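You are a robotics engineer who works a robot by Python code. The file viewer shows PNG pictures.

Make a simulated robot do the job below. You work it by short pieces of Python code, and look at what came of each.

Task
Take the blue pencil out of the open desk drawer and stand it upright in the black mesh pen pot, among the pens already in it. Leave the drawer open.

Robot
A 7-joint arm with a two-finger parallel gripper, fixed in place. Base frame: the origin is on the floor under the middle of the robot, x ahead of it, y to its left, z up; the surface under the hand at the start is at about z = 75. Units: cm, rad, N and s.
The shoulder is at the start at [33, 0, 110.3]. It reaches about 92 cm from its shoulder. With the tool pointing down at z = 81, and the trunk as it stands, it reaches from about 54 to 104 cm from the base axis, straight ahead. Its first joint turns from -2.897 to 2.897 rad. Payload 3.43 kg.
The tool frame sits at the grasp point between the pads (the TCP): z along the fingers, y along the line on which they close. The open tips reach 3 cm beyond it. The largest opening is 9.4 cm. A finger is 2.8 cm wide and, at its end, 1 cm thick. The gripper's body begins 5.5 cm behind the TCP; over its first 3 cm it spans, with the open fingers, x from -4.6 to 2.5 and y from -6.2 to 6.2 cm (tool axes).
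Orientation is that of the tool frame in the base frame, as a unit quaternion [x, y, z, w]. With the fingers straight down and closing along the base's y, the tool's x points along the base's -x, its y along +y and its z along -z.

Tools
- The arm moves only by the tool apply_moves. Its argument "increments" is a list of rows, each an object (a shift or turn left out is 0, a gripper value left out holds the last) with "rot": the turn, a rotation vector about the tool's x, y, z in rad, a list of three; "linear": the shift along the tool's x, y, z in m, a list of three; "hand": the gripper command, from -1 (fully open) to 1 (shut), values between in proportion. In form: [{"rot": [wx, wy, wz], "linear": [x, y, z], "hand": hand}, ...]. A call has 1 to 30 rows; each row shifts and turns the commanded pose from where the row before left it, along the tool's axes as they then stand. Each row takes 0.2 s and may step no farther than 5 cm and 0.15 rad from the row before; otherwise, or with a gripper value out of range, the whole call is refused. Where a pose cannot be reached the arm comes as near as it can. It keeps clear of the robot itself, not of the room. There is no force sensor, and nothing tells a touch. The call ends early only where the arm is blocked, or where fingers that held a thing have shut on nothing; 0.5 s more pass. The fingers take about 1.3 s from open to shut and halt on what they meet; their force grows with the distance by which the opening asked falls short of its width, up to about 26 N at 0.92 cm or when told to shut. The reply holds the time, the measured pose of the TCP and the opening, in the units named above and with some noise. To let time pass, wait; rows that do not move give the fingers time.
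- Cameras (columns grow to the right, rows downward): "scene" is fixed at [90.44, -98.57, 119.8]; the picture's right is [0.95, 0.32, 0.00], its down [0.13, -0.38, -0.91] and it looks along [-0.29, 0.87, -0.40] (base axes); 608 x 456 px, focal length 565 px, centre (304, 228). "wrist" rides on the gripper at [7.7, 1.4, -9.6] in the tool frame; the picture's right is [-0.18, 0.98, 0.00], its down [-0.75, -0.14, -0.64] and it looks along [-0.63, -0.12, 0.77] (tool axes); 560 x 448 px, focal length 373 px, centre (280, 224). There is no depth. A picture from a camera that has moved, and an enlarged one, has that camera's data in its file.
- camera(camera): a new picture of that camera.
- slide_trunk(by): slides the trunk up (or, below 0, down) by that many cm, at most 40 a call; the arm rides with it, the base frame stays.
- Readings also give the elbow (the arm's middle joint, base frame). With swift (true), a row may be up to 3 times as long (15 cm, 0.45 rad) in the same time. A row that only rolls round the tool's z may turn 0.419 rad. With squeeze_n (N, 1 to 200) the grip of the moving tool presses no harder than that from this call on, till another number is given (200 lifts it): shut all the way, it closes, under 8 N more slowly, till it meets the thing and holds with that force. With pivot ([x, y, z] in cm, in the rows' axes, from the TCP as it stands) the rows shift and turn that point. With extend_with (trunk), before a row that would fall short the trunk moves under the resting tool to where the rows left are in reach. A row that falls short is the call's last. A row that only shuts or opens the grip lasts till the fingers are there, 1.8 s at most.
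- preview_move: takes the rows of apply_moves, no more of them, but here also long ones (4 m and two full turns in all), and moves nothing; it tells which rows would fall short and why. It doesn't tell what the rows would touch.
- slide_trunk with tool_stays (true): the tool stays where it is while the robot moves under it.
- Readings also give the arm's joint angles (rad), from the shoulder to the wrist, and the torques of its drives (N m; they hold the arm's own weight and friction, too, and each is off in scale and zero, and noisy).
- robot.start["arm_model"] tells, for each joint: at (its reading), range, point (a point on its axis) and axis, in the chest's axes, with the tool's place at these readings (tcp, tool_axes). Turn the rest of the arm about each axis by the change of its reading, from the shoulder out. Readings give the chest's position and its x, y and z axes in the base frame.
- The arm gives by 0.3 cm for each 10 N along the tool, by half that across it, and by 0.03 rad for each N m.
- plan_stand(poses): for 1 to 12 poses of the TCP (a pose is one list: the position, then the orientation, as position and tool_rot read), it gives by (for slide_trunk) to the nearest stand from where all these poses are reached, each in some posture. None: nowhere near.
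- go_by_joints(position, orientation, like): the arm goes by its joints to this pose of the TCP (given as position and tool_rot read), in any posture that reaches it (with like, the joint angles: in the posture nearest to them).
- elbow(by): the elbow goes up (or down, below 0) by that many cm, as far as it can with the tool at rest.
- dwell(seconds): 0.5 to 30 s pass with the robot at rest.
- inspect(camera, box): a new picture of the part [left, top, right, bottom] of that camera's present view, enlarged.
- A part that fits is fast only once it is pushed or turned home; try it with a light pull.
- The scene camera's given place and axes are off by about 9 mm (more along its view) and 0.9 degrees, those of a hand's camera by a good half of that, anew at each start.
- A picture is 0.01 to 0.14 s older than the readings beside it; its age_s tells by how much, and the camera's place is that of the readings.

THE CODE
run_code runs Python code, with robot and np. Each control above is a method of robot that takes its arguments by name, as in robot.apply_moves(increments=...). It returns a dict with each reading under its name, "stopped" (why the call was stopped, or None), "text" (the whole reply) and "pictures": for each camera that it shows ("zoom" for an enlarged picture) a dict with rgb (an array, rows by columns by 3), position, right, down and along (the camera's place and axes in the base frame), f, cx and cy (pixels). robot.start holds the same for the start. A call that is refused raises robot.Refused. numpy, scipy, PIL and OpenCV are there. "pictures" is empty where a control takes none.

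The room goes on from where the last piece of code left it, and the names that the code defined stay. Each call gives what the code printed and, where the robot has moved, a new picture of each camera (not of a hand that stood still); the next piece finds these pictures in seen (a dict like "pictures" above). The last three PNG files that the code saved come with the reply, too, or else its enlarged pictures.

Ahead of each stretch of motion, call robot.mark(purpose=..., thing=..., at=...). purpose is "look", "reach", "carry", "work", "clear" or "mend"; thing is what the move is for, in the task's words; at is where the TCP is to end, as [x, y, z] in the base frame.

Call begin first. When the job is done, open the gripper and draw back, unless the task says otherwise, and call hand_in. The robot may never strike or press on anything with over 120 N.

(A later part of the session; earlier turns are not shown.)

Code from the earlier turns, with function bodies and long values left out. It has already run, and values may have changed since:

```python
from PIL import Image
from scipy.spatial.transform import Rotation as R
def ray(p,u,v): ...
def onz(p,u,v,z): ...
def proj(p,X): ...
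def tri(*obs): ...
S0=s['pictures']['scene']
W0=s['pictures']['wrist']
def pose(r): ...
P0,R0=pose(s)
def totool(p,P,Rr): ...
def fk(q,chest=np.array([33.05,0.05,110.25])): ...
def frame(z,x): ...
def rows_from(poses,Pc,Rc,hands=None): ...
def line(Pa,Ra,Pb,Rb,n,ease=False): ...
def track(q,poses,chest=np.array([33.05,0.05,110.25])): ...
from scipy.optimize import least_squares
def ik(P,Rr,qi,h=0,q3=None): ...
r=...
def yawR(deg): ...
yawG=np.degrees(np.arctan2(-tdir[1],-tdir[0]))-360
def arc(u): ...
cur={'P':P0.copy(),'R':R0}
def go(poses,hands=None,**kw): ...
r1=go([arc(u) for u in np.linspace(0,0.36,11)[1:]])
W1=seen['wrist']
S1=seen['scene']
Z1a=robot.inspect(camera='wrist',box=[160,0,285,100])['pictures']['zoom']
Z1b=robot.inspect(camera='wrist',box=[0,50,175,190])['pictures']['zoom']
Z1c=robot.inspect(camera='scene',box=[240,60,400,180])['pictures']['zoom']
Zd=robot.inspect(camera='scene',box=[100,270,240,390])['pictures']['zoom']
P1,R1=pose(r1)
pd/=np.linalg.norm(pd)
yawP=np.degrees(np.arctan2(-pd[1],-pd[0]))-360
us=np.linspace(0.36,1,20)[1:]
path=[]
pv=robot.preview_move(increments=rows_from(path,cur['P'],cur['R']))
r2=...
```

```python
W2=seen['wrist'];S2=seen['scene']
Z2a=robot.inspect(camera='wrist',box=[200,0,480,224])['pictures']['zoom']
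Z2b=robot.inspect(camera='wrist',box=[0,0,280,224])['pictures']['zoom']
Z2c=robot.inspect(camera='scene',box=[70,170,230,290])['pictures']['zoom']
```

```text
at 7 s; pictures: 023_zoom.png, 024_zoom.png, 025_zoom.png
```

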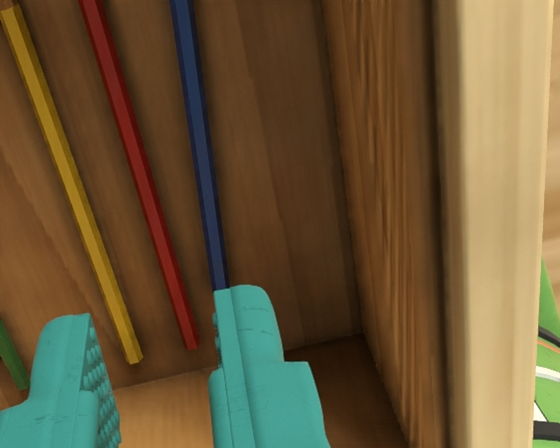

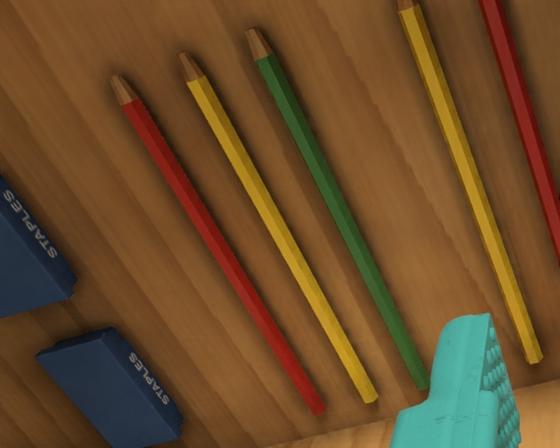

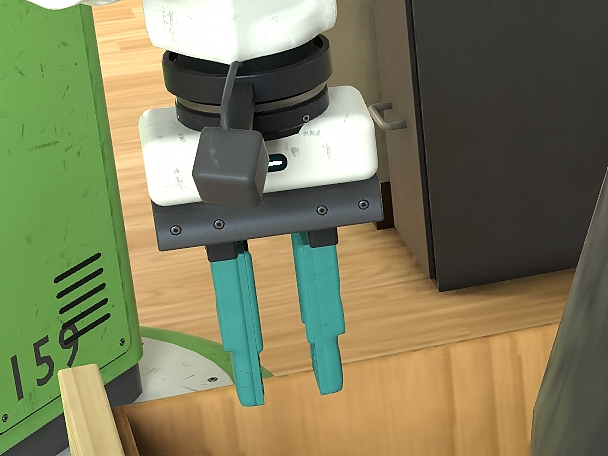

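```python
P2,R2=pose(r2)
WTs=[totool(W0,P0,R0),totool(W1,P1,R1),totool(W2,P2,R2)]
for w in WTs: print(w['position'],w['along'].round(4).tolist())
def corr(p,kind,x):
    e=x[:6] if kind=='w' else x[6:12]
    M=np.c_[p['right'],p['down'],p['along']];q=dict(p)
    q['position']=p['position']+M@e[:3];M2=M@R.from_rotvec(e[3:]).as_matrix()
    q['right'],q['down'],q['along']=M2.T;return q
OB={'red':[(Zd,'s',234,196),(Z1b,'w',36,100),(Z2a,'w',192,347)],
'yel':[(Zd,'s',287,184),(Z1b,'w',61,43),(Z2a,'w',135,361)],
'blue':[(Zd,'s',207,228),(Z1b,'w',82,177)],
'green':[(Zd,'s',391,162),(W1,'w',38,25),(Z2b,'w',423,389)],
'gc':[(Z1b,'w',497,200),(Z2b,'w',265,57)],'gt':[(Z1b,'w',517,213),(Z2b,'w',252,30)],
'y2c':[(Z1b,'w',535,149),(Z2b,'w',197,80)],'r2c':[(Z1a,'w',86,360),(Z2b,'w',130,102)],'r2t':[(Z1a,'w',115,381),(Z2b,'w',115,77)],
'yc':[(Z1b,'w',429,292),(Z2b,'w',409,8)],
'mat1':[(S0,'s',348,268),(W0,'w',67,123),(W1,'w',362,97)],'mat2':[(S0,'s',502,231),(W0,'w',328,248)]}
names=list(OB);X0=np.array([tri(*[(p,u,v) for p,k,u,v in OB[n]])[0] for n in names])
def res(x):
    out=[x[:3]/0.4,x[3:6]/0.007,x[6:9]/0.7,x[9:12]/0.012]
    g=x[12:18];X=x[18:].reshape(-1,3)
    def add(p,k,Xw,u,v,sg=1.2):
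        f0=373.3 if k=='w' else 564.6
        out.append((proj(corr(p,k,x),Xw)-[u,v])*f0/p['f']/sg)
    for n,Xi in zip(names,X):
        for p,k,u,v in OB[n]: add(p,k,Xi,u,v)
    sx,sz,y1,y2,tx,tz=g
    for y,a,b in zip((-y2,-y1,y1,y2),[(67,372),(152,363),(380,338),(485,326)],[(364,204),(322,210),(219,224),(176,231)]):
        Xw=P2+R2.apply([sx,y,sz]);add(W2,'w',Xw,*a,2);add(Z2c,'s',Xw,*b)
    out.append(np.array([(tx-1.3)/.1,(tz-2.95)/.1]))
    add(W2,'w',P2+R2.apply([tx,1.17,tz]),307,145,3);add(W2,'w',P2+R2.apply([tx,-1.17,tz]),246,157,3)
    add(W1,'w',P1+R1.apply([tx,4.7,tz]),399,130,3);add(W1,'w',P1+R1.apply([tx,-4.7,tz]),162,172,3)
    add(Z2c,'s',P2+R2.apply([tx,1.67,tz]),253,405);add(Z2c,'s',P2+R2.apply([tx,-1.67,tz]),331,393)
    add(Z1c,'s',P1+R1.apply([-tx,-5.2,tz]),177,427);add(Z1c,'s',P1+R1.apply([-tx,5.2,tz]),413,439)
    return np.concatenate(out)
o=least_squares(res,np.r_[np.zeros(12),2.5,-6,1.9,3.5,1.3,2.95,X0.ravel()]);cal=o.x
print(o.cost,cal[:12].round(4).tolist(),cal[12:18])
for n,Xi in zip(names,cal[18:].reshape(-1,3)):print(n,Xi)
zp=cal[18:].reshape(-1,3)[:10,2].mean();print(zp)
c2=corr(Z2a,'w',cal);c1=corr(Z1b,'w',cal)
print('blue',onz(c2,181,0,zp),onz(c2,220,285,zp),onz(c1,82,177,zp),onz(c1,424,423,zp))
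print('red',onz(c2,91,0,zp),onz(c2,192,347,zp))
print('front floor',onz(c2,322,0,zp-.35),onz(c2,363,335,zp-.35),'far floor',onz(c2,115,389,zp-.35))
cs=corr(Z2c,'s',cal);cw=corr(W2,'w',cal)
print('inner top corner',tri((cs,110,408),(cw,424,257)))
```

```text
[ 7.59  1.39 -9.77] [-0.6306, -0.1138, 0.7677]
[ 7.62  1.41 -9.65] [-0.6308, -0.1177, 0.7669]
[ 7.58  1.44 -9.6 ] [-0.6305, -0.1188, 0.7671]
7.4260566951339975 [-0.0676, -0.218, -0.7373, 0.005, -0.0031, 0.0051, -0.0144, 0.004, -0.5183, 0.0079, -0.0059, -0.0058] [ 2.28 -6.26  2.13  3.88  1.31  2.98]
red [ 30.18 -17.91  57.79]
yel [ 32.1  -15.92  57.74]
blue [ 30.46 -20.94  57.75]
green [ 36.11 -11.95  57.75]
gc [ 46.59 -22.57  57.61]
gt [ 47.24 -23.18  57.53]
y2c [ 48.58 -20.58  57.56]
r2c [ 50.57 -18.63  57.66]
r2t [ 51.21 -19.24  57.59]
yc [ 42.65 -26.51  57.55]
mat1 [ 69.36 -14.91  75.22]
mat2 [93.92 11.15 74.91]
57.65322939852945
blue [ 37.57 -29.61  57.65] [ 30.71 -21.13  57.65] [ 30.39 -20.98  57.65] [ 40.65 -33.    57.65]
red [ 40.26 -28.11  57.65] [ 30.17 -17.83  57.65]
front floor [ 33.27 -31.94  57.3 ] [ 23.51 -22.05  57.3 ] far floor [ 32.11 -13.76  57.3 ]
inner top corner (array([ 22.5 , -21.99,  68.47]), [0.08, 0.08])
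at 7 s; pictures: none, as the robot has not moved
```

```python
def meas(n=8):
    rs=[robot.camera(camera='wrist') for _ in range(n)]
    if 'position' in rs[0]:
        P=np.mean([r['position'] for r in rs],0);Rr=R.from_quat([r['tool_rot'] for r in rs]).mean()
        tq=np.mean([r['joint torques'] for r in rs],0)
        print('meas',P,np.std([r['position'] for r in rs],0),Rr.as_quat().round(4).tolist(),tq)
        return P,Rr
    print(rs[0].keys(),[r['pictures']['wrist']['position'] for r in rs]);return None
m=meas()
if m: cur['P'],cur['R']=m
else: cur['P']=cur['P']+[0.15,-0.02,0.1]
pd=np.array([0.629,-0.777,0]);pd/=np.linalg.norm(pd);pn=np.array([-pd[1],pd[0],0])
Rg=frame([0,0,-1],pd)
E=np.array([30.55,-20.9,57.65])
G=E+1.8*pd;G[2]=60.4
Pa=cur['P'].copy();Pb=G+[0,0,3.3]
path=[]
for (p,rr),u in zip(line(Pa,cur['R'],Pb,Rg,8),np.linspace(0,1,9)[1:]):
    kxy=1-(1-u)**2.5;kz=0.4*u+0.6*(3*u*u-2*u**3)
    path.append((np.r_[Pa[:2]+(Pb-Pa)[:2]*kxy,Pa[2]+(Pb-Pa)[2]*kz],rr))
def hv(w): return 1-2*w/9.4
robot.mark(purpose='reach',thing='blue pencil',at=[float(a) for a in G])
r3=go(path,hands=[hv(1.4)]*8)
```

```text
dict_keys(['stopped', 'text', 'taken', 'pictures']) [array([ 39.89, -32.74,  86.71]), array([ 39.89, -32.74,  86.71]), array([ 39.89, -32.74,  86.71]), array([ 39.89, -32.74,  86.71]), array([ 39.89, -32.74,  86.71]), array([ 39.89, -32.74,  86.71]), array([ 39.89, -32.74,  86.71]), array([ 39.89, -32.74,  86.71])]
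t: 8.7
position: [31.6, -22.12, 63.53]
tool_rot: [0.904, -0.427, -0.003, 0.001]
grip_width: 1.45
joint angles: [2.747, 1.274, -2.274, 2.192, -2.257, 1.236, 0.559]
joint torques: [-1.14, 13.49, 5.03, 5.8, 0.83, -0.02, 0.15]
elbow: [2.09, -15.94, 97.12]
joints allow a turn about the tool's z of: [0.0, -4.014]
trunk travel left (down, up): [-29.8, 31.2]
chest position: [33.03, 0.01, 110.28]
chest axes: [[1.0, 0.0, 0.0], [0.0, 1.0, 0.0], [0.0, 0.0, 1.0]]
err [-0.08  0.18 -0.17] [0.0008, 0.0063, 0.0077]
at 9 s; pictures: scene, wrist
```

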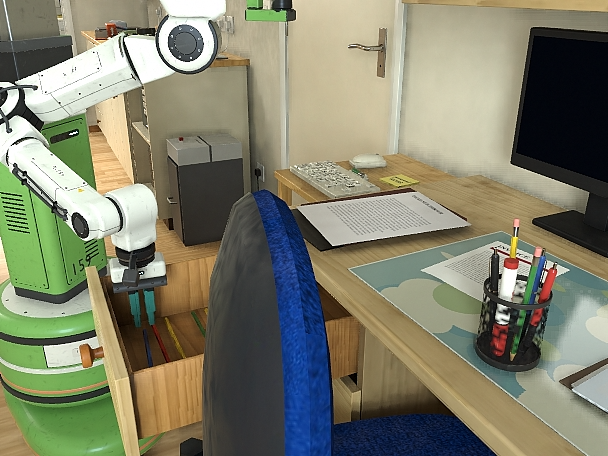

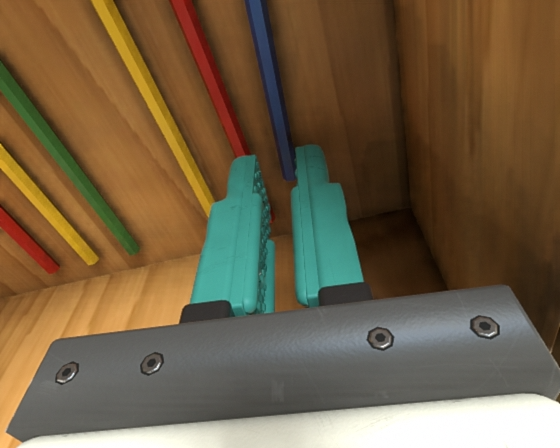

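```python
W3=seen['wrist'];S3=seen['scene'];P3,R3=pose(r3)
Z3a=robot.inspect(camera='wrist',box=[210,100,350,212])['pictures']['zoom']
Z3b=robot.inspect(camera='wrist',box=[20,190,160,302])['pictures']['zoom']
Z3c=robot.inspect(camera='scene',box=[70,240,230,360])['pictures']['zoom']
w=totool(W3,P3,R3);print(w['position'],w['along'].round(4).tolist())
c3=corr(W3,'w',cal)
for nm,uv in [('blue',(255,0)),('blue end',(289,179)),('red',(181,0)),('red',(242,155)),('green end',(133,252)),('corner',(411,208)),('front',(393,0))]:
    X=onz(c3,*uv,zp if nm not in('corner','front') else zp-.33);print(nm,X,R3.inv().apply(X-P3))
```

```text
[ 7.79  1.36 -9.7 ] [-0.6314, -0.1209, 0.7661]
blue [ 35.5  -26.91  57.65] [6.2  0.01 5.85]
blue end [ 30.53 -20.65  57.65] [-1.79 -0.14  5.88]
red [ 37.91 -25.61  57.65] [ 6.73 -2.69  5.83]
red [ 33.2  -20.77  57.65] [-0.   -2.12  5.87]
green end [ 36.18 -11.78  57.65] [ -5.06 -10.13   5.86]
corner [ 23.58 -22.    57.32] [-5.16  6.09  6.26]
front [ 30.88 -29.35  57.32] [5.16 5.12 6.21]
at 9 s; pictures: 036_zoom.png, 037_zoom.png, 038_zoom.png
```

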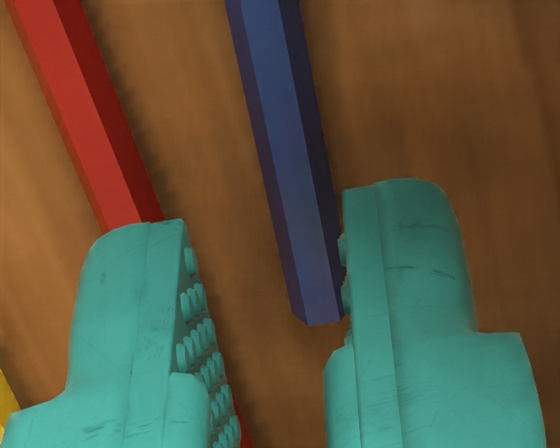

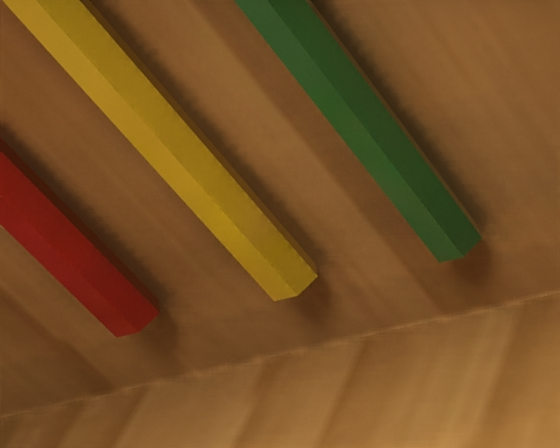

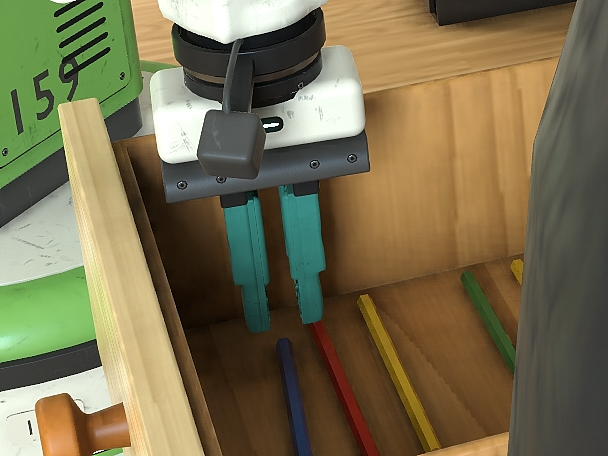

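```python
OB['blue']+=[(Z3a,'w',320,316)]
OB['green']+=[(Z3b,'w',459,249)]
OB['y2e']=[(Z2b,'w',370,400),(Z3b,'w',295,287),(W1,'w',46,3)]
OB['r2e']=[(Z2b,'w',319,412),(Z3b,'w',137,324)]
names=list(OB);X0=np.array([tri(*[(p,u,v) for p,k,u,v in OB[n]])[0] for n in names])
def res2(x):
    out=[x[:3]/0.4,x[3:6]/0.007,x[6:9]/0.7,x[9:12]/0.012]
    g=x[12:18];X=x[18:].reshape(-1,3)
    def add(p,k,Xw,u,v,sg=1.2):
        f0=373.3 if k=='w' else 564.6
        out.append((proj(corr(p,k,x),Xw)-[u,v])*f0/p['f']/sg)
    for n,Xi in zip(names,X):
        for p,k,u,v in OB[n]: add(p,k,Xi,u,v,1.5 if k=='w' else .6)
    sx,sz,y1,y2,tx,tz=g
    for y,a,b,c in zip((-y2,-y1,y1,y2),[(67,372),(152,363),(380,338),(485,326)],[(364,204),(322,210),(219,224),(176,231)],[(352,158),(314,164),(221,179),(182,185)]):
        Xw=P2+R2.apply([sx,y,sz]);add(W2,'w',Xw,*a,3);add(Z2c,'s',Xw,*b)
        Xw=P3+R3.apply([sx,y,sz]);add(W3,'w',Xw,*a,3);add(Z3c,'s',Xw,*c)
    out.append(np.array([(tx-1.35)/.1,(tz-2.98)/.1]))
    add(W2,'w',P2+R2.apply([tx,1.27,tz]),307.5,145.5,3);add(W2,'w',P2+R2.apply([tx,-1.27,tz]),245.5,157,3)
    add(Z3a,'w',P3+R3.apply([tx,.81,tz]),343,191,3);add(Z3a,'w',P3+R3.apply([tx,-.81,tz]),183,219,3)
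    add(W1,'w',P1+R1.apply([tx,4.8,tz]),399,130,3);add(W1,'w',P1+R1.apply([tx,-4.8,tz]),162,172,3)
    add(Z2c,'s',P2+R2.apply([tx,1.67,tz]),253,405);add(Z2c,'s',P2+R2.apply([tx,-1.67,tz]),331,393)
    add(Z3c,'s',P3+R3.apply([tx,1.25,tz]),259,332);add(Z3c,'s',P3+R3.apply([tx,-1.25,tz]),312,323)
    add(Z1c,'s',P1+R1.apply([-tx,-5.2,tz]),177,427);add(Z1c,'s',P1+R1.apply([-tx,5.2,tz]),413,439)
    return np.concatenate(out)
o=least_squares(res2,np.r_[cal[:18],X0.ravel()]);cal=o.x
print(o.cost,cal[:12].round(4).tolist(),cal[12:18])
for n,Xi in zip(names,cal[18:].reshape(-1,3)):print(n,Xi,R3.inv().apply(Xi-P3))
c3=corr(Z3a,'w',cal)
for nm,uv in [('bl',(225,0)),('br',(300,0)),('bl',(291,310)),('rl',(8,0)),('rr',(81,0)),('rl',(107,228)),('rr',(164,218))]:
    X=onz(c3,*uv,57.68);print(nm,R3.inv().apply(X-P3))
ct=totool(c3,P3,R3)
for uv in [(183,219),(85,250),(343,191),(445,190)]: print(onz(ct,*uv,2.98))
```

```text
18.302448472473852 [-0.0111, -0.264, -0.8709, 0.0024, -0.0034, 0.0056, -0.0738, 0.2503, -0.5505, 0.0105, -0.0052, -0.0052] [ 2.38 -6.34  2.16  3.95  1.35  3.01]
red [ 30.15 -17.93  57.86] [-4.13 -1.57  5.68]
yel [ 32.09 -15.92  57.81] [-4.45 -4.34  5.72]
blue [ 30.51 -20.87  57.87] [-1.63  0.02  5.67]
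green [ 36.09 -11.94  57.76] [-4.98 -9.96  5.75]
gc [ 46.59 -22.61  57.62] [  9.93 -11.29   5.82]
gt [ 47.24 -23.22  57.53] [ 10.81 -11.41   5.9 ]
y2c [ 48.59 -20.61  57.56] [  9.65 -14.1    5.86]
r2c [ 50.58 -18.66  57.66] [  9.41 -16.88   5.75]
r2t [ 51.23 -19.27  57.6 ] [ 10.29 -16.99   5.81]
yc [ 42.63 -26.56  57.56] [10.46 -5.73  5.9 ]
mat1 [ 69.4  -14.93  75.22] [ 18.4  -33.72 -11.92]
mat2 [94.02 11.19 75.  ] [ 13.87 -69.32 -11.84]
y2e [38.05 -9.92 57.76] [ -5.3  -12.76   5.74]
r2e [40.01 -8.28 58.03] [ -5.32 -15.31   5.46]
bl [ 2.47 -0.33  5.84]
br [2.31 0.47 5.84]
bl [-1.62 -0.37  5.86]
rl [ 2.93 -2.66  5.83]
rr [ 2.77 -1.88  5.83]
rl [-0.03 -2.35  5.84]
rr [-0.03 -1.64  5.84]
[ 1.46 -0.9   2.98]
[ 1.3  -1.95  2.98]
[1.46 0.72 2.98]
[1.28 1.7  2.98]
at 9 s; pictures: none, as the robot has not moved
```

```python
Pa=cur['P'].copy();yv=Rg.apply([0,1,0]);print(yv)
path=[(Pa+yv*0.33*k+pd*0.05*k+[0,0,-dz],Rg) for k,dz in [(0.6,0.7),(1,1.5),(1,2.2),(1,2.7),(1,3.03)]]
robot.mark(purpose='reach',thing='blue pencil',at=[float(a) for a in path[-1][0]])
r4=go(path)
Z4a=robot.inspect(camera='wrist',box=[210,90,350,202])['pictures']['zoom']
Z4c=robot.inspect(camera='scene',box=[90,280,210,370])['pictures']['zoom']
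```

```text
[-0.78 -0.63  0.  ]
t: 10.0
position: [31.5, -22.36, 61.03]
tool_rot: [0.903, -0.429, -0.002, -0.005]
grip_width: 1.44
joint angles: [2.74, 1.246, -2.311, 2.121, -2.274, 1.185, 0.534]
joint torques: [-1.42, 12.73, 3.14, 2.68, 0.08, -0.08, 0.24]
elbow: [2.52, -15.93, 96.16]
joints allow a turn about the tool's z of: [0.0, -4.014]
trunk travel left (down, up): [-29.8, 31.2]
chest position: [33.02, 0.01, 110.3]
chest axes: [[1.0, 0.0, 0.0001], [0.0, 1.0, 0.0], [-0.0001, 0.0, 1.0]]
err [0.04 0.19 0.36] [0.0108, -0.0007, 0.0032]
at 10 s; pictures: scene, wrist, 040_zoom.png, 041_zoom.png
```

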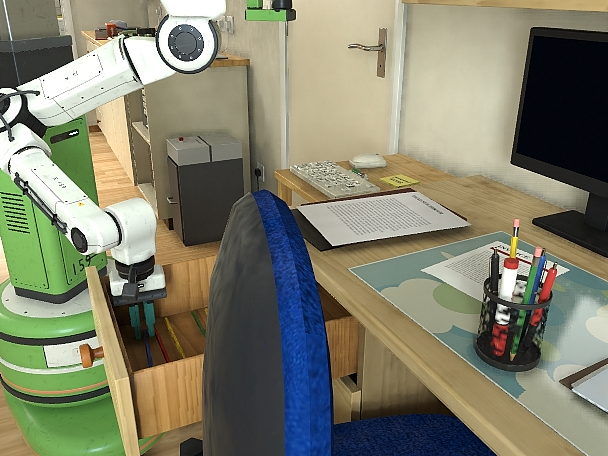

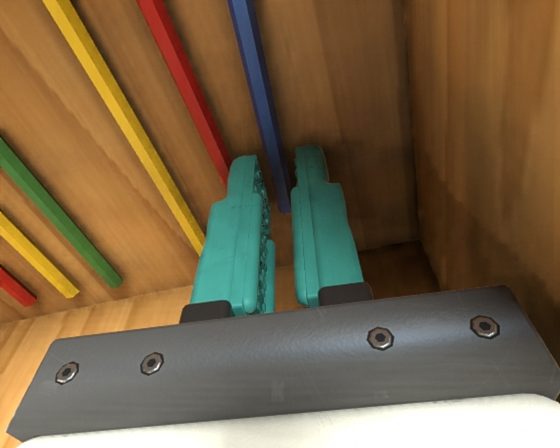

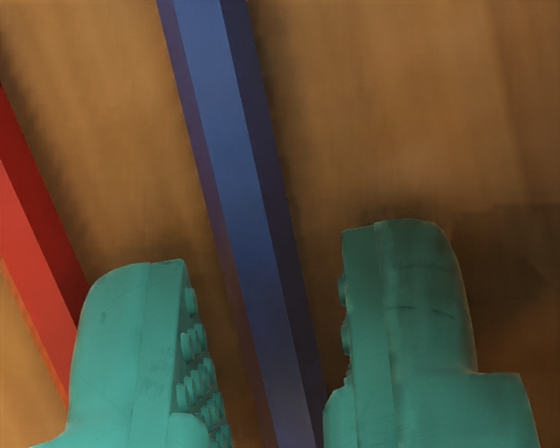

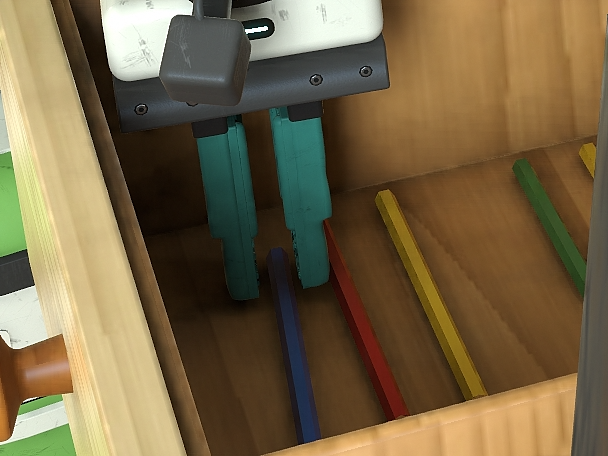

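```python
W4=seen['wrist'];P4,R4=pose(r4)
c4=corr(Z4a,'w',cal);cw4=corr(W4,'w',cal)
for z in (57.7,58.3):
  print('z',z)
  for nm,uv in [('bl',(157,0)),('br',(248,0)),('bl',(264,447)),('br',(322,400)),('rr',(0,82)),('rr',(88,288)),('rl',(0,258)),('rl',(68,400))]:
    X=onz(c4,*uv,z);print(nm,R4.inv().apply(X-P4))
  print('end',onz(cw4,284,210,z),'green',onz(cw4,116,284,z))
print(tri((corr(Z4c,'s',cal),276,252),(cw4,284,210)))
cs=corr(Z4c,'s',cal)
print([proj(cs,P4+R4.apply([1.35,y,3])) for y in (1.25,-1.25)])
def jac(q):
    q=np.array(q);p,r,_=fk(q);J=np.zeros((6,7))
    for j in range(7):
        d=q.copy();d[j]+=1e-5;p2,r2,_=fk(d);J[:,j]=np.r_[(p2-p)/100,(r2*r.inv()).as_rotvec()]/1e-5
    return J
J=jac(r4['joint angles']);dt=np.array(r4['joint torques'])-r3['joint torques']
print(dt,J[2],np.linalg.lstsq(J.T,-dt,rcond=None)[0])
robot.inspect(camera='scene',box=[120,310,180,355]);robot.inspect(camera='wrist',box=[230,170,330,250])
```

```text
z 57.7
bl [ 3.81 -0.32  3.3 ]
br [3.66 0.48 3.3 ]
bl [-1.29 -0.35  3.34]
br [-0.78  0.39  3.33]
rr [ 3.33 -1.95  3.32]
rr [ 1.05 -1.73  3.33]
rl [ 1.55 -2.52  3.34]
rl [-0.27 -2.33  3.35]
end [ 30.42 -20.87  57.7 ] green [ 36.   -12.03  57.7 ]
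z 58.3
bl [ 4.01 -0.23  2.7 ]
br [3.87 0.54 2.7 ]
bl [-0.85 -0.26  2.74]
br [-0.37  0.45  2.73]
rr [ 3.56 -1.79  2.72]
rr [ 1.38 -1.58  2.73]
rl [ 1.86 -2.33  2.73]
rl [ 0.12 -2.15  2.74]
end [ 30.65 -21.28  58.3 ] green [ 35.98 -12.84  58.3 ]
(array([ 30.53, -21.01,  57.94]), [0.02, 0.02])
[array([246.8, 299.2]), array([315.03, 285.93])]
[-0.28 -0.76 -1.89 -3.12 -0.75 -0.06  0.09] [-0.    0.1   0.19  0.2   0.06  0.   -0.  ] [ 0.01  2.59 12.52 -0.55 -0.09 -0.08]
at 10 s; pictures: 043_zoom.png, 044_zoom.png
```

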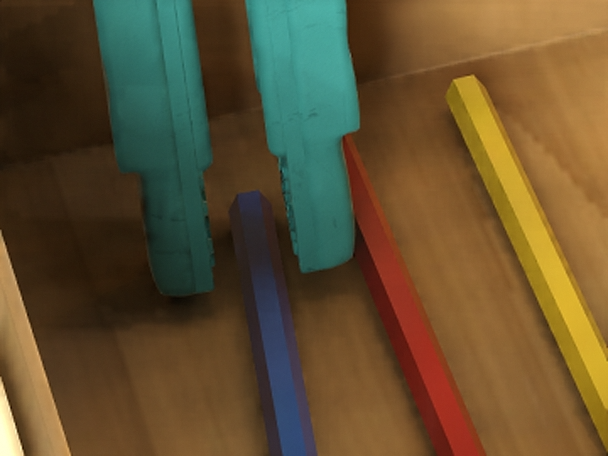

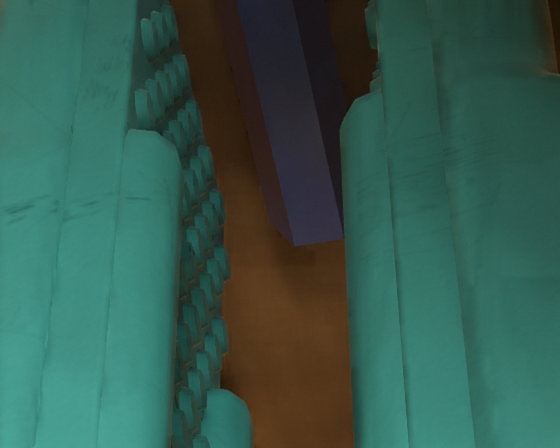

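```python
Pa=cur['P'].copy()
path=[(Pa+[0,0,.5],Rg),(Pa+[0,0,.75],Rg),(Pa+[0,0,.75]+yv*.1,Rg),(Pa+[0,0,.75]+yv*.15,Rg)]
robot.mark(purpose='mend',thing='blue pencil',at=[float(a) for a in path[-1][0]])
r5=go(path,hands=[None,None,hv(1.05),hv(1.05)])
P5,R5=pose(r5)
Z5a=robot.inspect(camera='wrist',box=[210,90,350,202])['pictures']['zoom']
Z5c=robot.inspect(camera='scene',box=[90,280,210,370])['pictures']['zoom']
```

```text
t: 11.3
position: [31.23, -22.63, 61.46]
tool_rot: [0.902, -0.431, 0.002, 0.0]
grip_width: 1.01
joint angles: [2.747, 1.258, -2.306, 2.131, -2.274, 1.182, 0.539]
joint torques: [-1.55, 14.08, 5.46, 5.41, 0.87, 0.04, 0.14]
elbow: [2.38, -15.59, 96.46]
joints allow a turn about the tool's z of: [0.0, -4.014]
trunk travel left (down, up): [-29.8, 31.2]
chest position: [33.03, 0.01, 110.28]
chest axes: [[1.0, 0.0, 0.0], [0.0, 1.0, 0.0], [0.0, 0.0, 1.0]]
err [-0.11  0.01  0.04] [-0.0017, -0.0036, -0.0012]
at 11 s; pictures: scene, wrist, 046_zoom.png, 047_zoom.png
```

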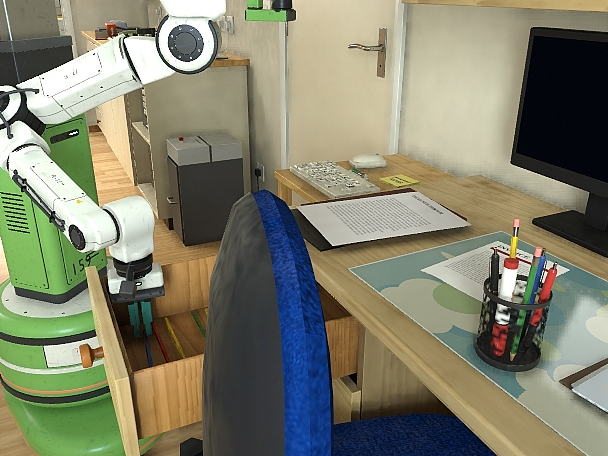

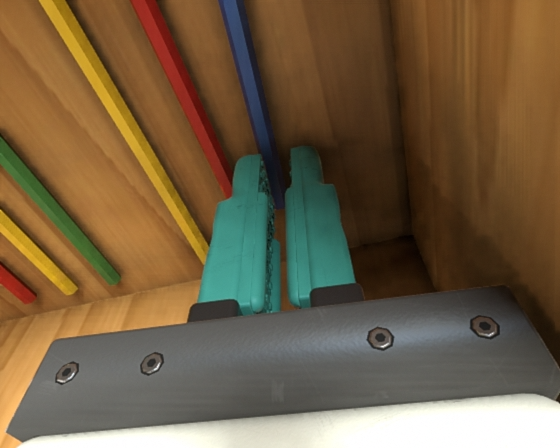

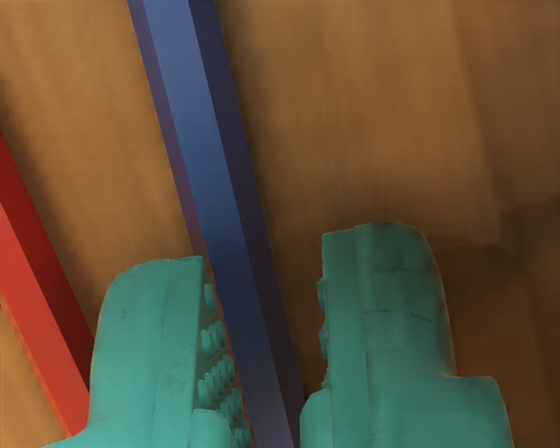

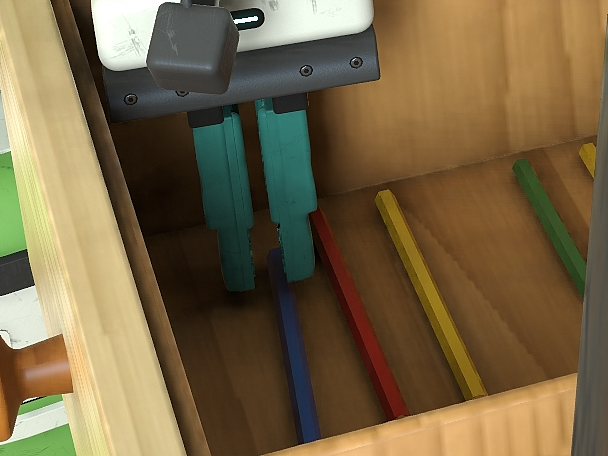

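```python
c5=corr(Z5a,'w',cal)
for nm,uv in [('bl',(127,0)),('br',(215,0)),('bl',(195,255)),('br',(301,400)),('rr',(0,130)),('rr',(92,333))]:
    X=onz(c5,*uv,57.75);print(nm,R5.inv().apply(X-P5))
ct=totool(c5,P5,R5)
for uv in [(202,256),(103,290),(323,234),(428,240)]: print(onz(ct,*uv,2.95))
cw=corr(seen['wrist'],'w',cal)
for uv in [(390,0),(413,235)]: print(R5.inv().apply(onz(cw,*uv,57.4)-P5))
```

```text
bl [ 3.81 -0.91  3.73]
br [ 3.66 -0.11  3.72]
bl [ 1.1  -0.88  3.72]
br [-0.9  -0.13  3.71]
rr [ 2.81 -2.46  3.72]
rr [ 0.39 -2.19  3.72]
[ 1.49 -0.69  2.95]
[ 1.3  -1.75  2.95]
[1.5  0.52 2.95]
[1.25 1.51 2.95]
[5.65 4.58 4.07]
[-5.05  5.68  4.03]
at 11 s; pictures: none, as the robot has not moved
```

```python
Pa=cur['P'].copy()
path=[(Pa-yv*.2+[0,0,-.05],Rg),(Pa-yv*.29+[0,0,-.2],Rg)]
robot.mark(purpose='reach',thing='blue pencil',at=[float(a) for a in Pa-yv*.29+[0,0,-.95]])
r6=go(path)
P6,R6=pose(r6)
Z6a=robot.inspect(camera='wrist',box=[210,90,350,202])['pictures']['zoom']
```

```text
t: 12.1
position: [31.56, -22.32, 61.15]
tool_rot: [0.902, -0.431, 0.002, 0.0]
grip_width: 1.01
joint angles: [2.745, 1.25, -2.311, 2.133, -2.285, 1.185, 0.548]
joint torques: [-2.0, 13.43, 5.08, 5.42, 0.8, 0.14, 0.14]
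elbow: [2.26, -15.85, 96.15]
joints allow a turn about the tool's z of: [0.0, -4.014]
trunk travel left (down, up): [-29.8, 31.2]
chest position: [33.04, 0.01, 110.28]
chest axes: [[1.0, 0.0, 0.0], [0.0, 1.0, 0.0], [0.0, 0.0, 1.0]]
err [-0.01  0.14 -0.07] [-0.0017, -0.0036, -0.0012]
at 12 s; pictures: scene, wrist, 050_zoom.png
```

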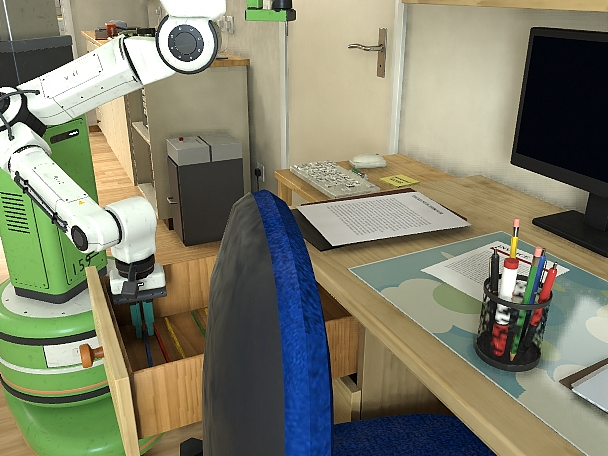

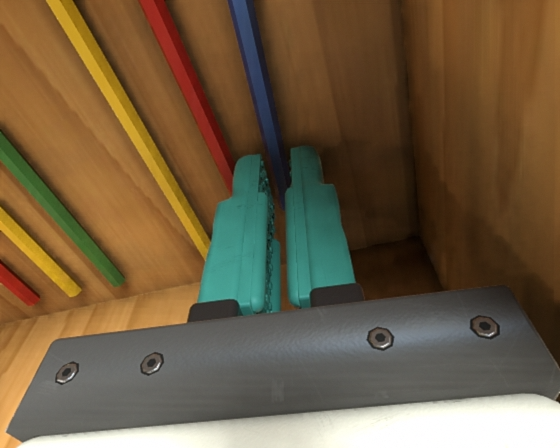

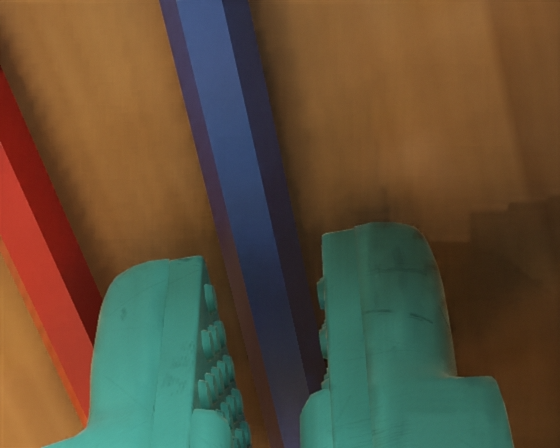

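```python
Pa=cur['P'].copy()
path=[(Pa+yv*.16+[0,0,-.1],Rg),(Pa+yv*.16+[0,0,-.35],Rg),(Pa+yv*.16+[0,0,-.65],Rg)]
robot.mark(purpose='reach',thing='blue pencil',at=[float(a) for a in path[-1][0]])
r7=go(path)
P7,R7=pose(r7)
Z7a=robot.inspect(camera='wrist',box=[210,90,350,202])['pictures']['zoom']
Z7c=robot.inspect(camera='scene',box=[110,300,190,360])['pictures']['zoom']
```

```text
t: 13.1
position: [31.49, -22.44, 60.37]
tool_rot: [0.902, -0.431, 0.002, 0.0]
grip_width: 1.01
joint angles: [2.749, 1.236, -2.314, 2.114, -2.292, 1.182, 0.534]
joint torques: [-1.65, 13.13, 4.97, 5.34, 0.78, 0.0, 0.06]
elbow: [2.34, -15.8, 95.62]
joints allow a turn about the tool's z of: [0.0, -4.014]
trunk travel left (down, up): [-29.8, 31.2]
chest position: [33.03, 0.01, 110.24]
chest axes: [[1.0, 0.0, 0.0], [0.0, 1.0, 0.0], [0.0, 0.0, 1.0]]
err [ 0.05  0.12 -0.2 ] [-0.0017, -0.0036, -0.0012]
at 13 s; pictures: scene, wrist, 053_zoom.png, 054_zoom.png
```

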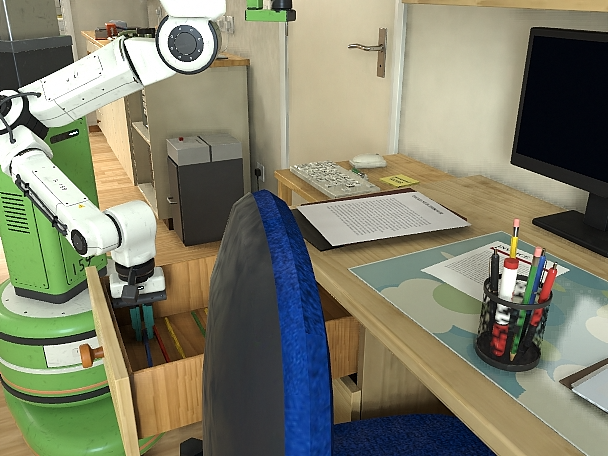

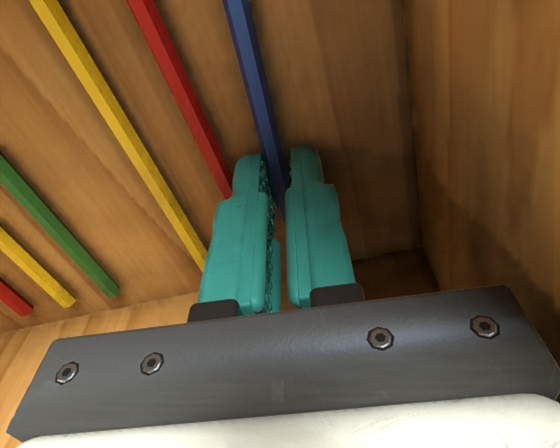

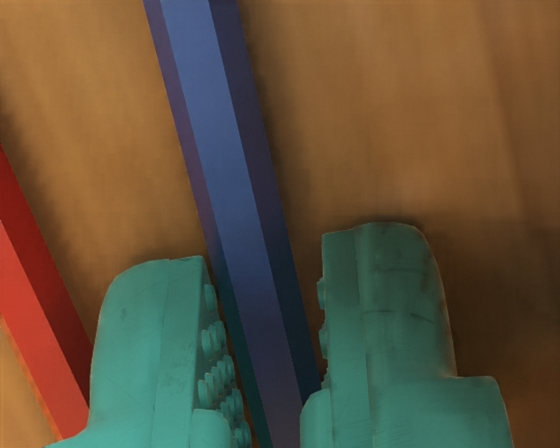

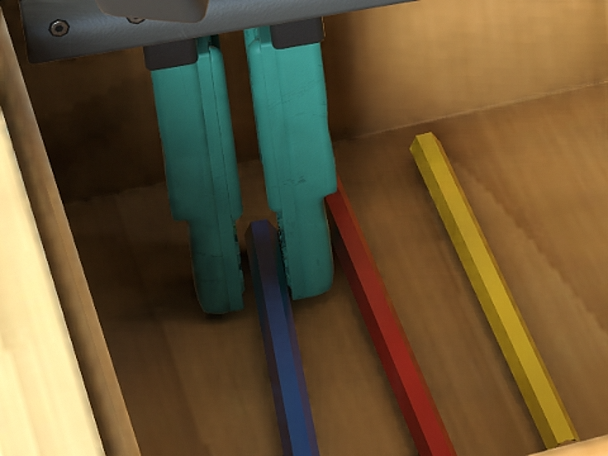

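```python
Pa=cur['P'].copy()+[0,0,-.12]
robot.mark(purpose='reach',thing='blue pencil',at=[float(a) for a in Pa])
r8=go([(Pa,Rg),(Pa,Rg),(Pa,Rg)],hands=[None,1,1],squeeze_n=18)
P8,R8=pose(r8)
Z8a=robot.inspect(camera='wrist',box=[210,90,350,202])['pictures']['zoom']
Z8c=robot.inspect(camera='scene',box=[110,300,190,360])['pictures']['zoom']
Zp=robot.inspect(camera='scene',box=[450,210,580,308])['pictures']['zoom']
```

```text
t: 14.8
position: [31.39, -22.54, 60.23]
tool_rot: [0.902, -0.431, 0.002, 0.0]
grip_width: 0.61
joint angles: [2.747, 1.234, -2.318, 2.11, -2.295, 1.178, 0.532]
joint torques: [-1.45, 13.55, 4.9, 5.26, 0.8, 0.05, 0.08]
elbow: [2.22, -15.79, 95.48]
joints allow a turn about the tool's z of: [0.0, -4.014]
trunk travel left (down, up): [-29.8, 31.2]
chest position: [33.03, 0.01, 110.25]
chest axes: [[1.0, 0.0, 0.0], [0.0, 1.0, 0.0], [0.0, 0.0, 1.0]]
err [-0.05  0.02 -0.22] [-0.0017, -0.0036, -0.0012]
at 15 s; pictures: scene, wrist, 057_zoom.png, 058_zoom.png, 059_zoom.png
```

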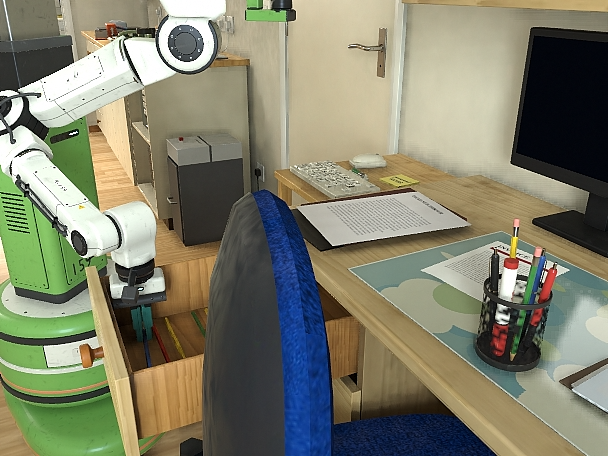

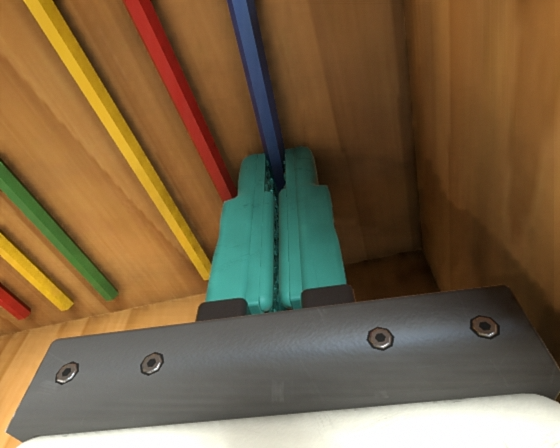

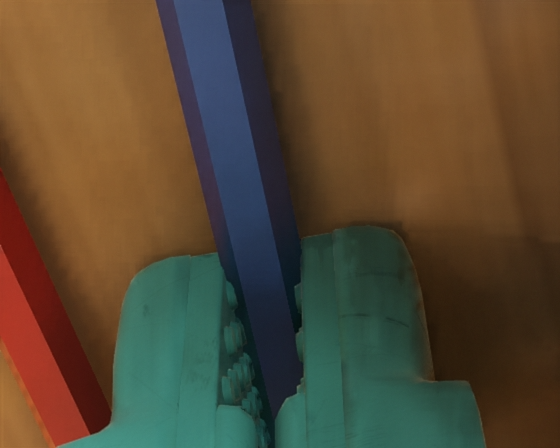

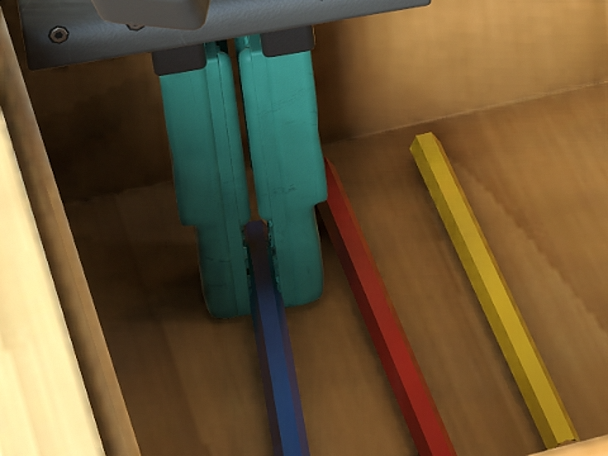

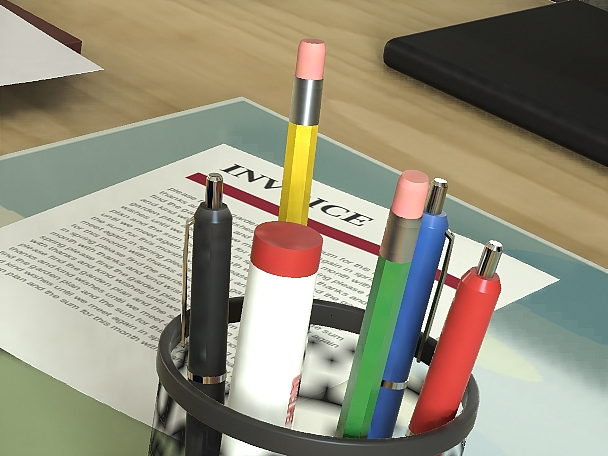

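```python
Zq=robot.inspect(camera='scene',box=[440,270,580,375])['pictures']['zoom']
Image.fromarray(Zq['rgb']).resize((1216,912),Image.LANCZOS).save('a.png')
Image.fromarray(W0['rgb'][260:400,0:100]).resize((600,840),Image.LANCZOS).save('b.png')
```

```text
at 15 s; pictures: a.png, b.png
```

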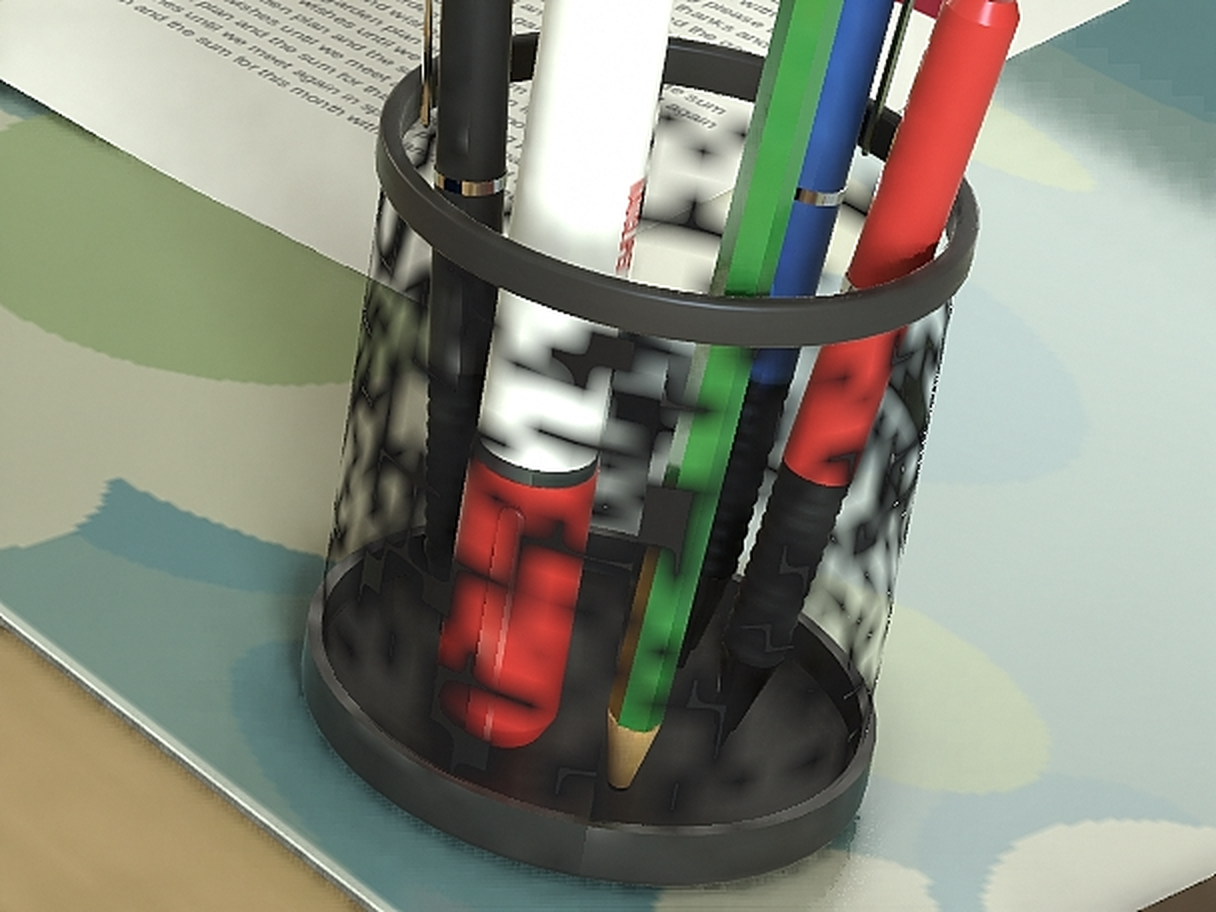

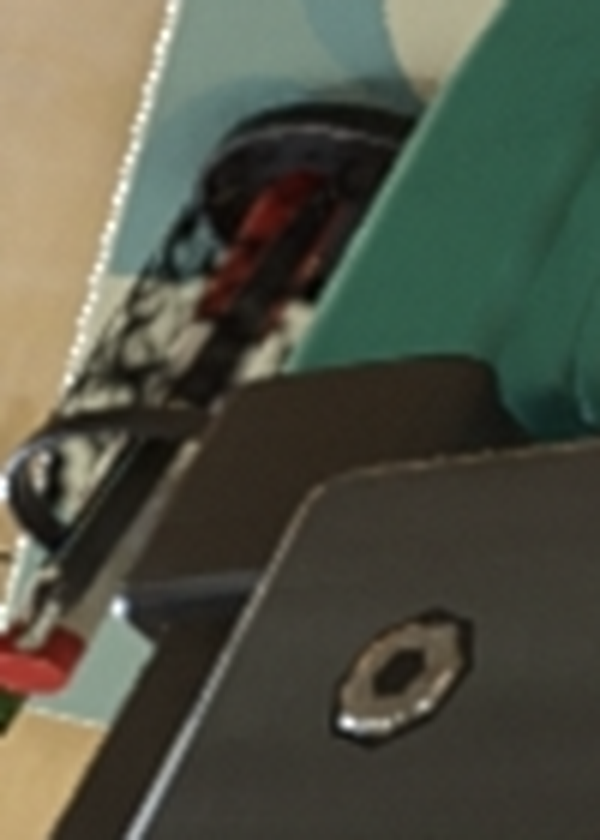

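```python
cq=corr(Zq,'s',cal);cp=corr(Zp,'s',cal);cw0=corr(W0,'w',cal)
base=np.array([(308,710),(345,765),(420,817),(500,853),(582,875),(700,884),(790,866),(850,825)])/2
rim=np.array([(379,135),(395,90),(420,62),(525,35),(680,40),(765,60),(968,185),(978,215),(940,272),(850,297),(740,302),(620,285),(520,252),(430,200)])/2
def rs(x):
    return [np.hypot(*(onz(cq,u,v,75.1)[:2]-x[:2]))-x[2] for u,v in base]+[np.hypot(*(onz(cq,u,v,x[3])[:2]-x[:2]))-x[4] for u,v in rim]
o=least_squares(rs,[96,-32,4.2,85,4.2]);print(o.x,o.cost);PC=o.x[:2].copy();zrim=o.x[3]
print('black top',tri((cp,215,177),(cw0,30/6,260+640/6)))
print('marker top',tri((cp,287,235),(cw0,25/6,260+672/6)))
for nm,uv in [('green tip',(620,788)),('marker',(497,712)),('red tip',(718,755)),('blue tip',(675,690)),('yellow tip',(615,690))]:
    print(nm,onz(cq,uv[0]/2,uv[1]/2,75.5)[:2]-PC)
for nm,uv,zs in [('yellow',(312,42),(93,94,95)),('green',(415,176),(92,93,94)),('blue',(440,181),(89,90)),('red',(494,244),(89,90)),('black',(215,177),(89,90)),('marker',(287,235),(88,89))]:
    print(nm,[(z,onz(cp,*uv,z)[:2]-PC) for z in zs])
print(proj(cw0,[PC[0],PC[1],zrim]),onz(cw0,0,260+490/6,zrim)[:2]-PC,onz(cw0,320/6,260+103/6,75.1)[:2]-PC)
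```

```text
[ 95.59 -31.25   4.15  84.74   4.04] 0.02115548628917167
black top (array([ 92.35, -30.46,  89.55]), [0.03, 0.03])
marker top (array([ 94.29, -32.34,  89.01]), [0.04, 0.04])
green tip [ 0.57 -2.36]
marker [-1.21 -0.99]
red tip [ 1.95 -1.02]
blue tip [1.35 0.51]
yellow tip [0.48 0.2 ]
yellow [(93, array([-1.28,  2.72])), (94, array([-1.42,  0.08])), (95, array([-1.56, -2.55]))]
green [(92, array([ 1.29, -3.1 ])), (93, array([ 1.06, -5.43])), (94, array([ 0.83, -7.76]))]
blue [(89, array([2.61, 3.78])), (90, array([2.36, 1.45]))]
red [(89, array([3.78, 0.12])), (90, array([ 3.5 , -2.08]))]
black [(89, array([-3.23,  1.99])), (90, array([-3.29, -0.28]))]
marker [(88, array([-1.21,  1.04])), (89, array([-1.33, -1.13]))]
[ 34.39 346.87] [-2.08 -3.86] [-3.76  0.35]
at 15 s; pictures: none, as the robot has not moved
```

```python
def Rpot(az,pitch=0):
    a=np.radians(az);p=np.radians(pitch)
    return frame([np.cos(a)*np.cos(p),np.sin(a)*np.cos(p),np.sin(p)],[0,0,-1])
TIP=np.array([14.0,0,2.55])
Rp=Rpot(-32,0)
PA=np.r_[PC+[-0.8,1.0],94.5]-Rp.apply(TIP);PB=np.r_[PC+[-0.8,1.0],77]-Rp.apply(TIP)
qn=np.array(r8['joint angles'])
L=np.array([36.,-24.5,76])
qL=track(qn,line(cur['P'],Rg,L,Rg,5))[-1][0];print(qL)
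for q3 in (-1.7,-2.0,-2.2):
    qA,pts,c=ik(PA,Rp,np.array([1.2,1.6,-2,1.8,-0.3,-1.1,2.0]),0,q3);print(qA,pts[3],pts[5],c)
    qB,pts,c=ik(PB,Rp,qA,0,q3);print('   ',qB,pts[3],pts[5],c)
qA,pts,c=ik(PA,Rp,np.array([1.2,1.6,-2,1.8,-0.3,-1.1,2.0]),0,-1.9)
jp=[]
for u in np.linspace(0,1,15):
    p,rr,pts=fk(qL+(qA-qL)*u);m=rr.as_matrix();jp.append((p,rr));print(round(u,2),p,'z',m[:,2],'x',m[:,0],'tip',p+rr.apply(TIP),'el',pts[3])
path=line(cur['P'],Rg,L,Rg,3)+jp[1:]+line(PA,Rp,PB,Rp,3)
print(robot.preview_move(increments=rows_from(path,cur['P'],cur['R']))['text'])
print((Rg.inv()*Rp).magnitude(),sum((a[1].inv()*b[1]).magnitude() for a,b in zip(jp,jp[1:])))
```

```text
[ 2.62  1.38 -1.94  2.36 -1.97  1.46  0.69]
[ 1.31  1.45 -1.7   1.91 -0.19 -1.18  1.66] [ 46.12 -34.5  105.26] [ 75.24 -18.04 108.5 ] 1.3717867908913844e-09
    [ 1.34  0.95 -1.7   1.67 -0.66 -0.95  1.63] [ 43.62 -28.11  88.25] [ 75.24 -18.04  91.  ] 2.9256823974899917e-09
[ 1.27  1.82 -2.    1.93 -0.11 -1.19  2.09] [ 46.94 -33.71 117.84] [ 75.24 -18.04 108.51] 6.099396165090412e-10
    [ 1.29  1.28 -2.    1.69 -0.55 -1.13  1.98] [ 46.14 -32.7   98.2 ] [ 75.24 -18.04  91.  ] 2.74443530762826e-09
[ 1.19  2.02 -2.2   1.94 -0.07 -1.18  2.35] [ 48.47 -30.75 124.54] [ 75.24 -18.04 108.51] 2.1142677759557845e-09
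    [ 1.2   1.49 -2.2   1.71 -0.44 -1.23  2.22] [ 49.06 -33.23 105.2 ] [ 75.24 -18.04  91.01] 2.4636467101076525e-09
0.0 [ 36.  -24.5  76. ] z [ 0.  0. -1.] x [ 0.63 -0.78  0.  ] tip [ 44.81 -35.38  73.45] el [  3.52 -21.07 101.72]
0.07 [ 41.65 -23.65  77.13] z [ 0.17  0.08 -0.98] x [ 0.59 -0.81  0.04] tip [ 50.28 -34.79  75.15] el [  5.49 -23.87 102.57]
0.14 [ 47.2  -22.65  79.03] z [ 0.34  0.17 -0.93] x [ 0.52 -0.85  0.04] tip [ 55.33 -34.18  77.16] el [  7.73 -26.47 103.42]
0.21 [ 52.6  -21.71  81.56] z [ 0.48  0.24 -0.84] x [ 0.44 -0.9  -0.01] tip [ 59.99 -33.67  79.33] el [ 10.24 -28.84 104.28]
0.29 [ 57.81 -21.02  84.59] z [ 0.61  0.3  -0.73] x [ 0.35 -0.93 -0.08] tip [ 64.3  -33.3   81.53] el [ 12.98 -30.96 105.14]
0.36 [ 62.79 -20.69  87.93] z [ 0.72  0.33 -0.61] x [ 0.26 -0.94 -0.19] tip [ 68.33 -33.08  83.64] el [ 15.93 -32.81 106.  ]
0.43 [ 67.55 -20.79  91.38] z [ 0.81  0.33 -0.49] x [ 0.18 -0.93 -0.32] tip [ 72.13 -32.96  85.6 ] el [ 19.06 -34.35 106.87]
0.5 [ 72.06 -21.32  94.77] z [ 0.89  0.29 -0.36] x [ 0.1  -0.88 -0.46] tip [ 75.72 -32.9   87.36] el [ 22.34 -35.58 107.74]
0.57 [ 76.28 -22.23  97.95] z [ 0.94  0.23 -0.25] x [ 0.03 -0.8  -0.6 ] tip [ 79.14 -32.84  88.9 ] el [ 25.73 -36.47 108.61]
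0.64 [ 80.17 -23.43 100.78] z [ 0.98  0.13 -0.16] x [-0.02 -0.69 -0.72] tip [ 82.37 -32.73  90.23] el [ 29.2  -37.03 109.48]
0.71 [ 83.68 -24.79 103.18] z [ 1.    0.02 -0.08] x [-0.06 -0.56 -0.83] tip [ 85.41 -32.52  91.37] el [ 32.7  -37.23 110.35]
0.79 [ 86.73 -26.16 105.13] z [ 0.99 -0.11 -0.03] x [-0.07 -0.41 -0.91] tip [ 88.22 -32.19  92.33] el [ 36.22 -37.09 111.22]
0.86 [ 89.27 -27.4  106.63] z [ 0.97 -0.25 -0.  ] x [-0.07 -0.26 -0.96] tip [ 90.76 -31.71  93.15] el [ 39.7  -36.59 112.09]
0.93 [ 91.25 -28.36 107.72] z [ 0.92 -0.39  0.01] x [-0.04 -0.12 -0.99] tip [ 92.97 -31.07  93.86] el [ 43.11 -35.75 112.96]
1.0 [ 92.63 -28.9  108.5 ] z [ 0.85 -0.53  0.  ] x [ 0. -0. -1.] tip [ 94.79 -30.25  94.5 ] el [ 46.42 -34.57 113.82]
every row is in reach
2.9075365812108354 3.0028200919482697
at 15 s; pictures: scene, wrist
```

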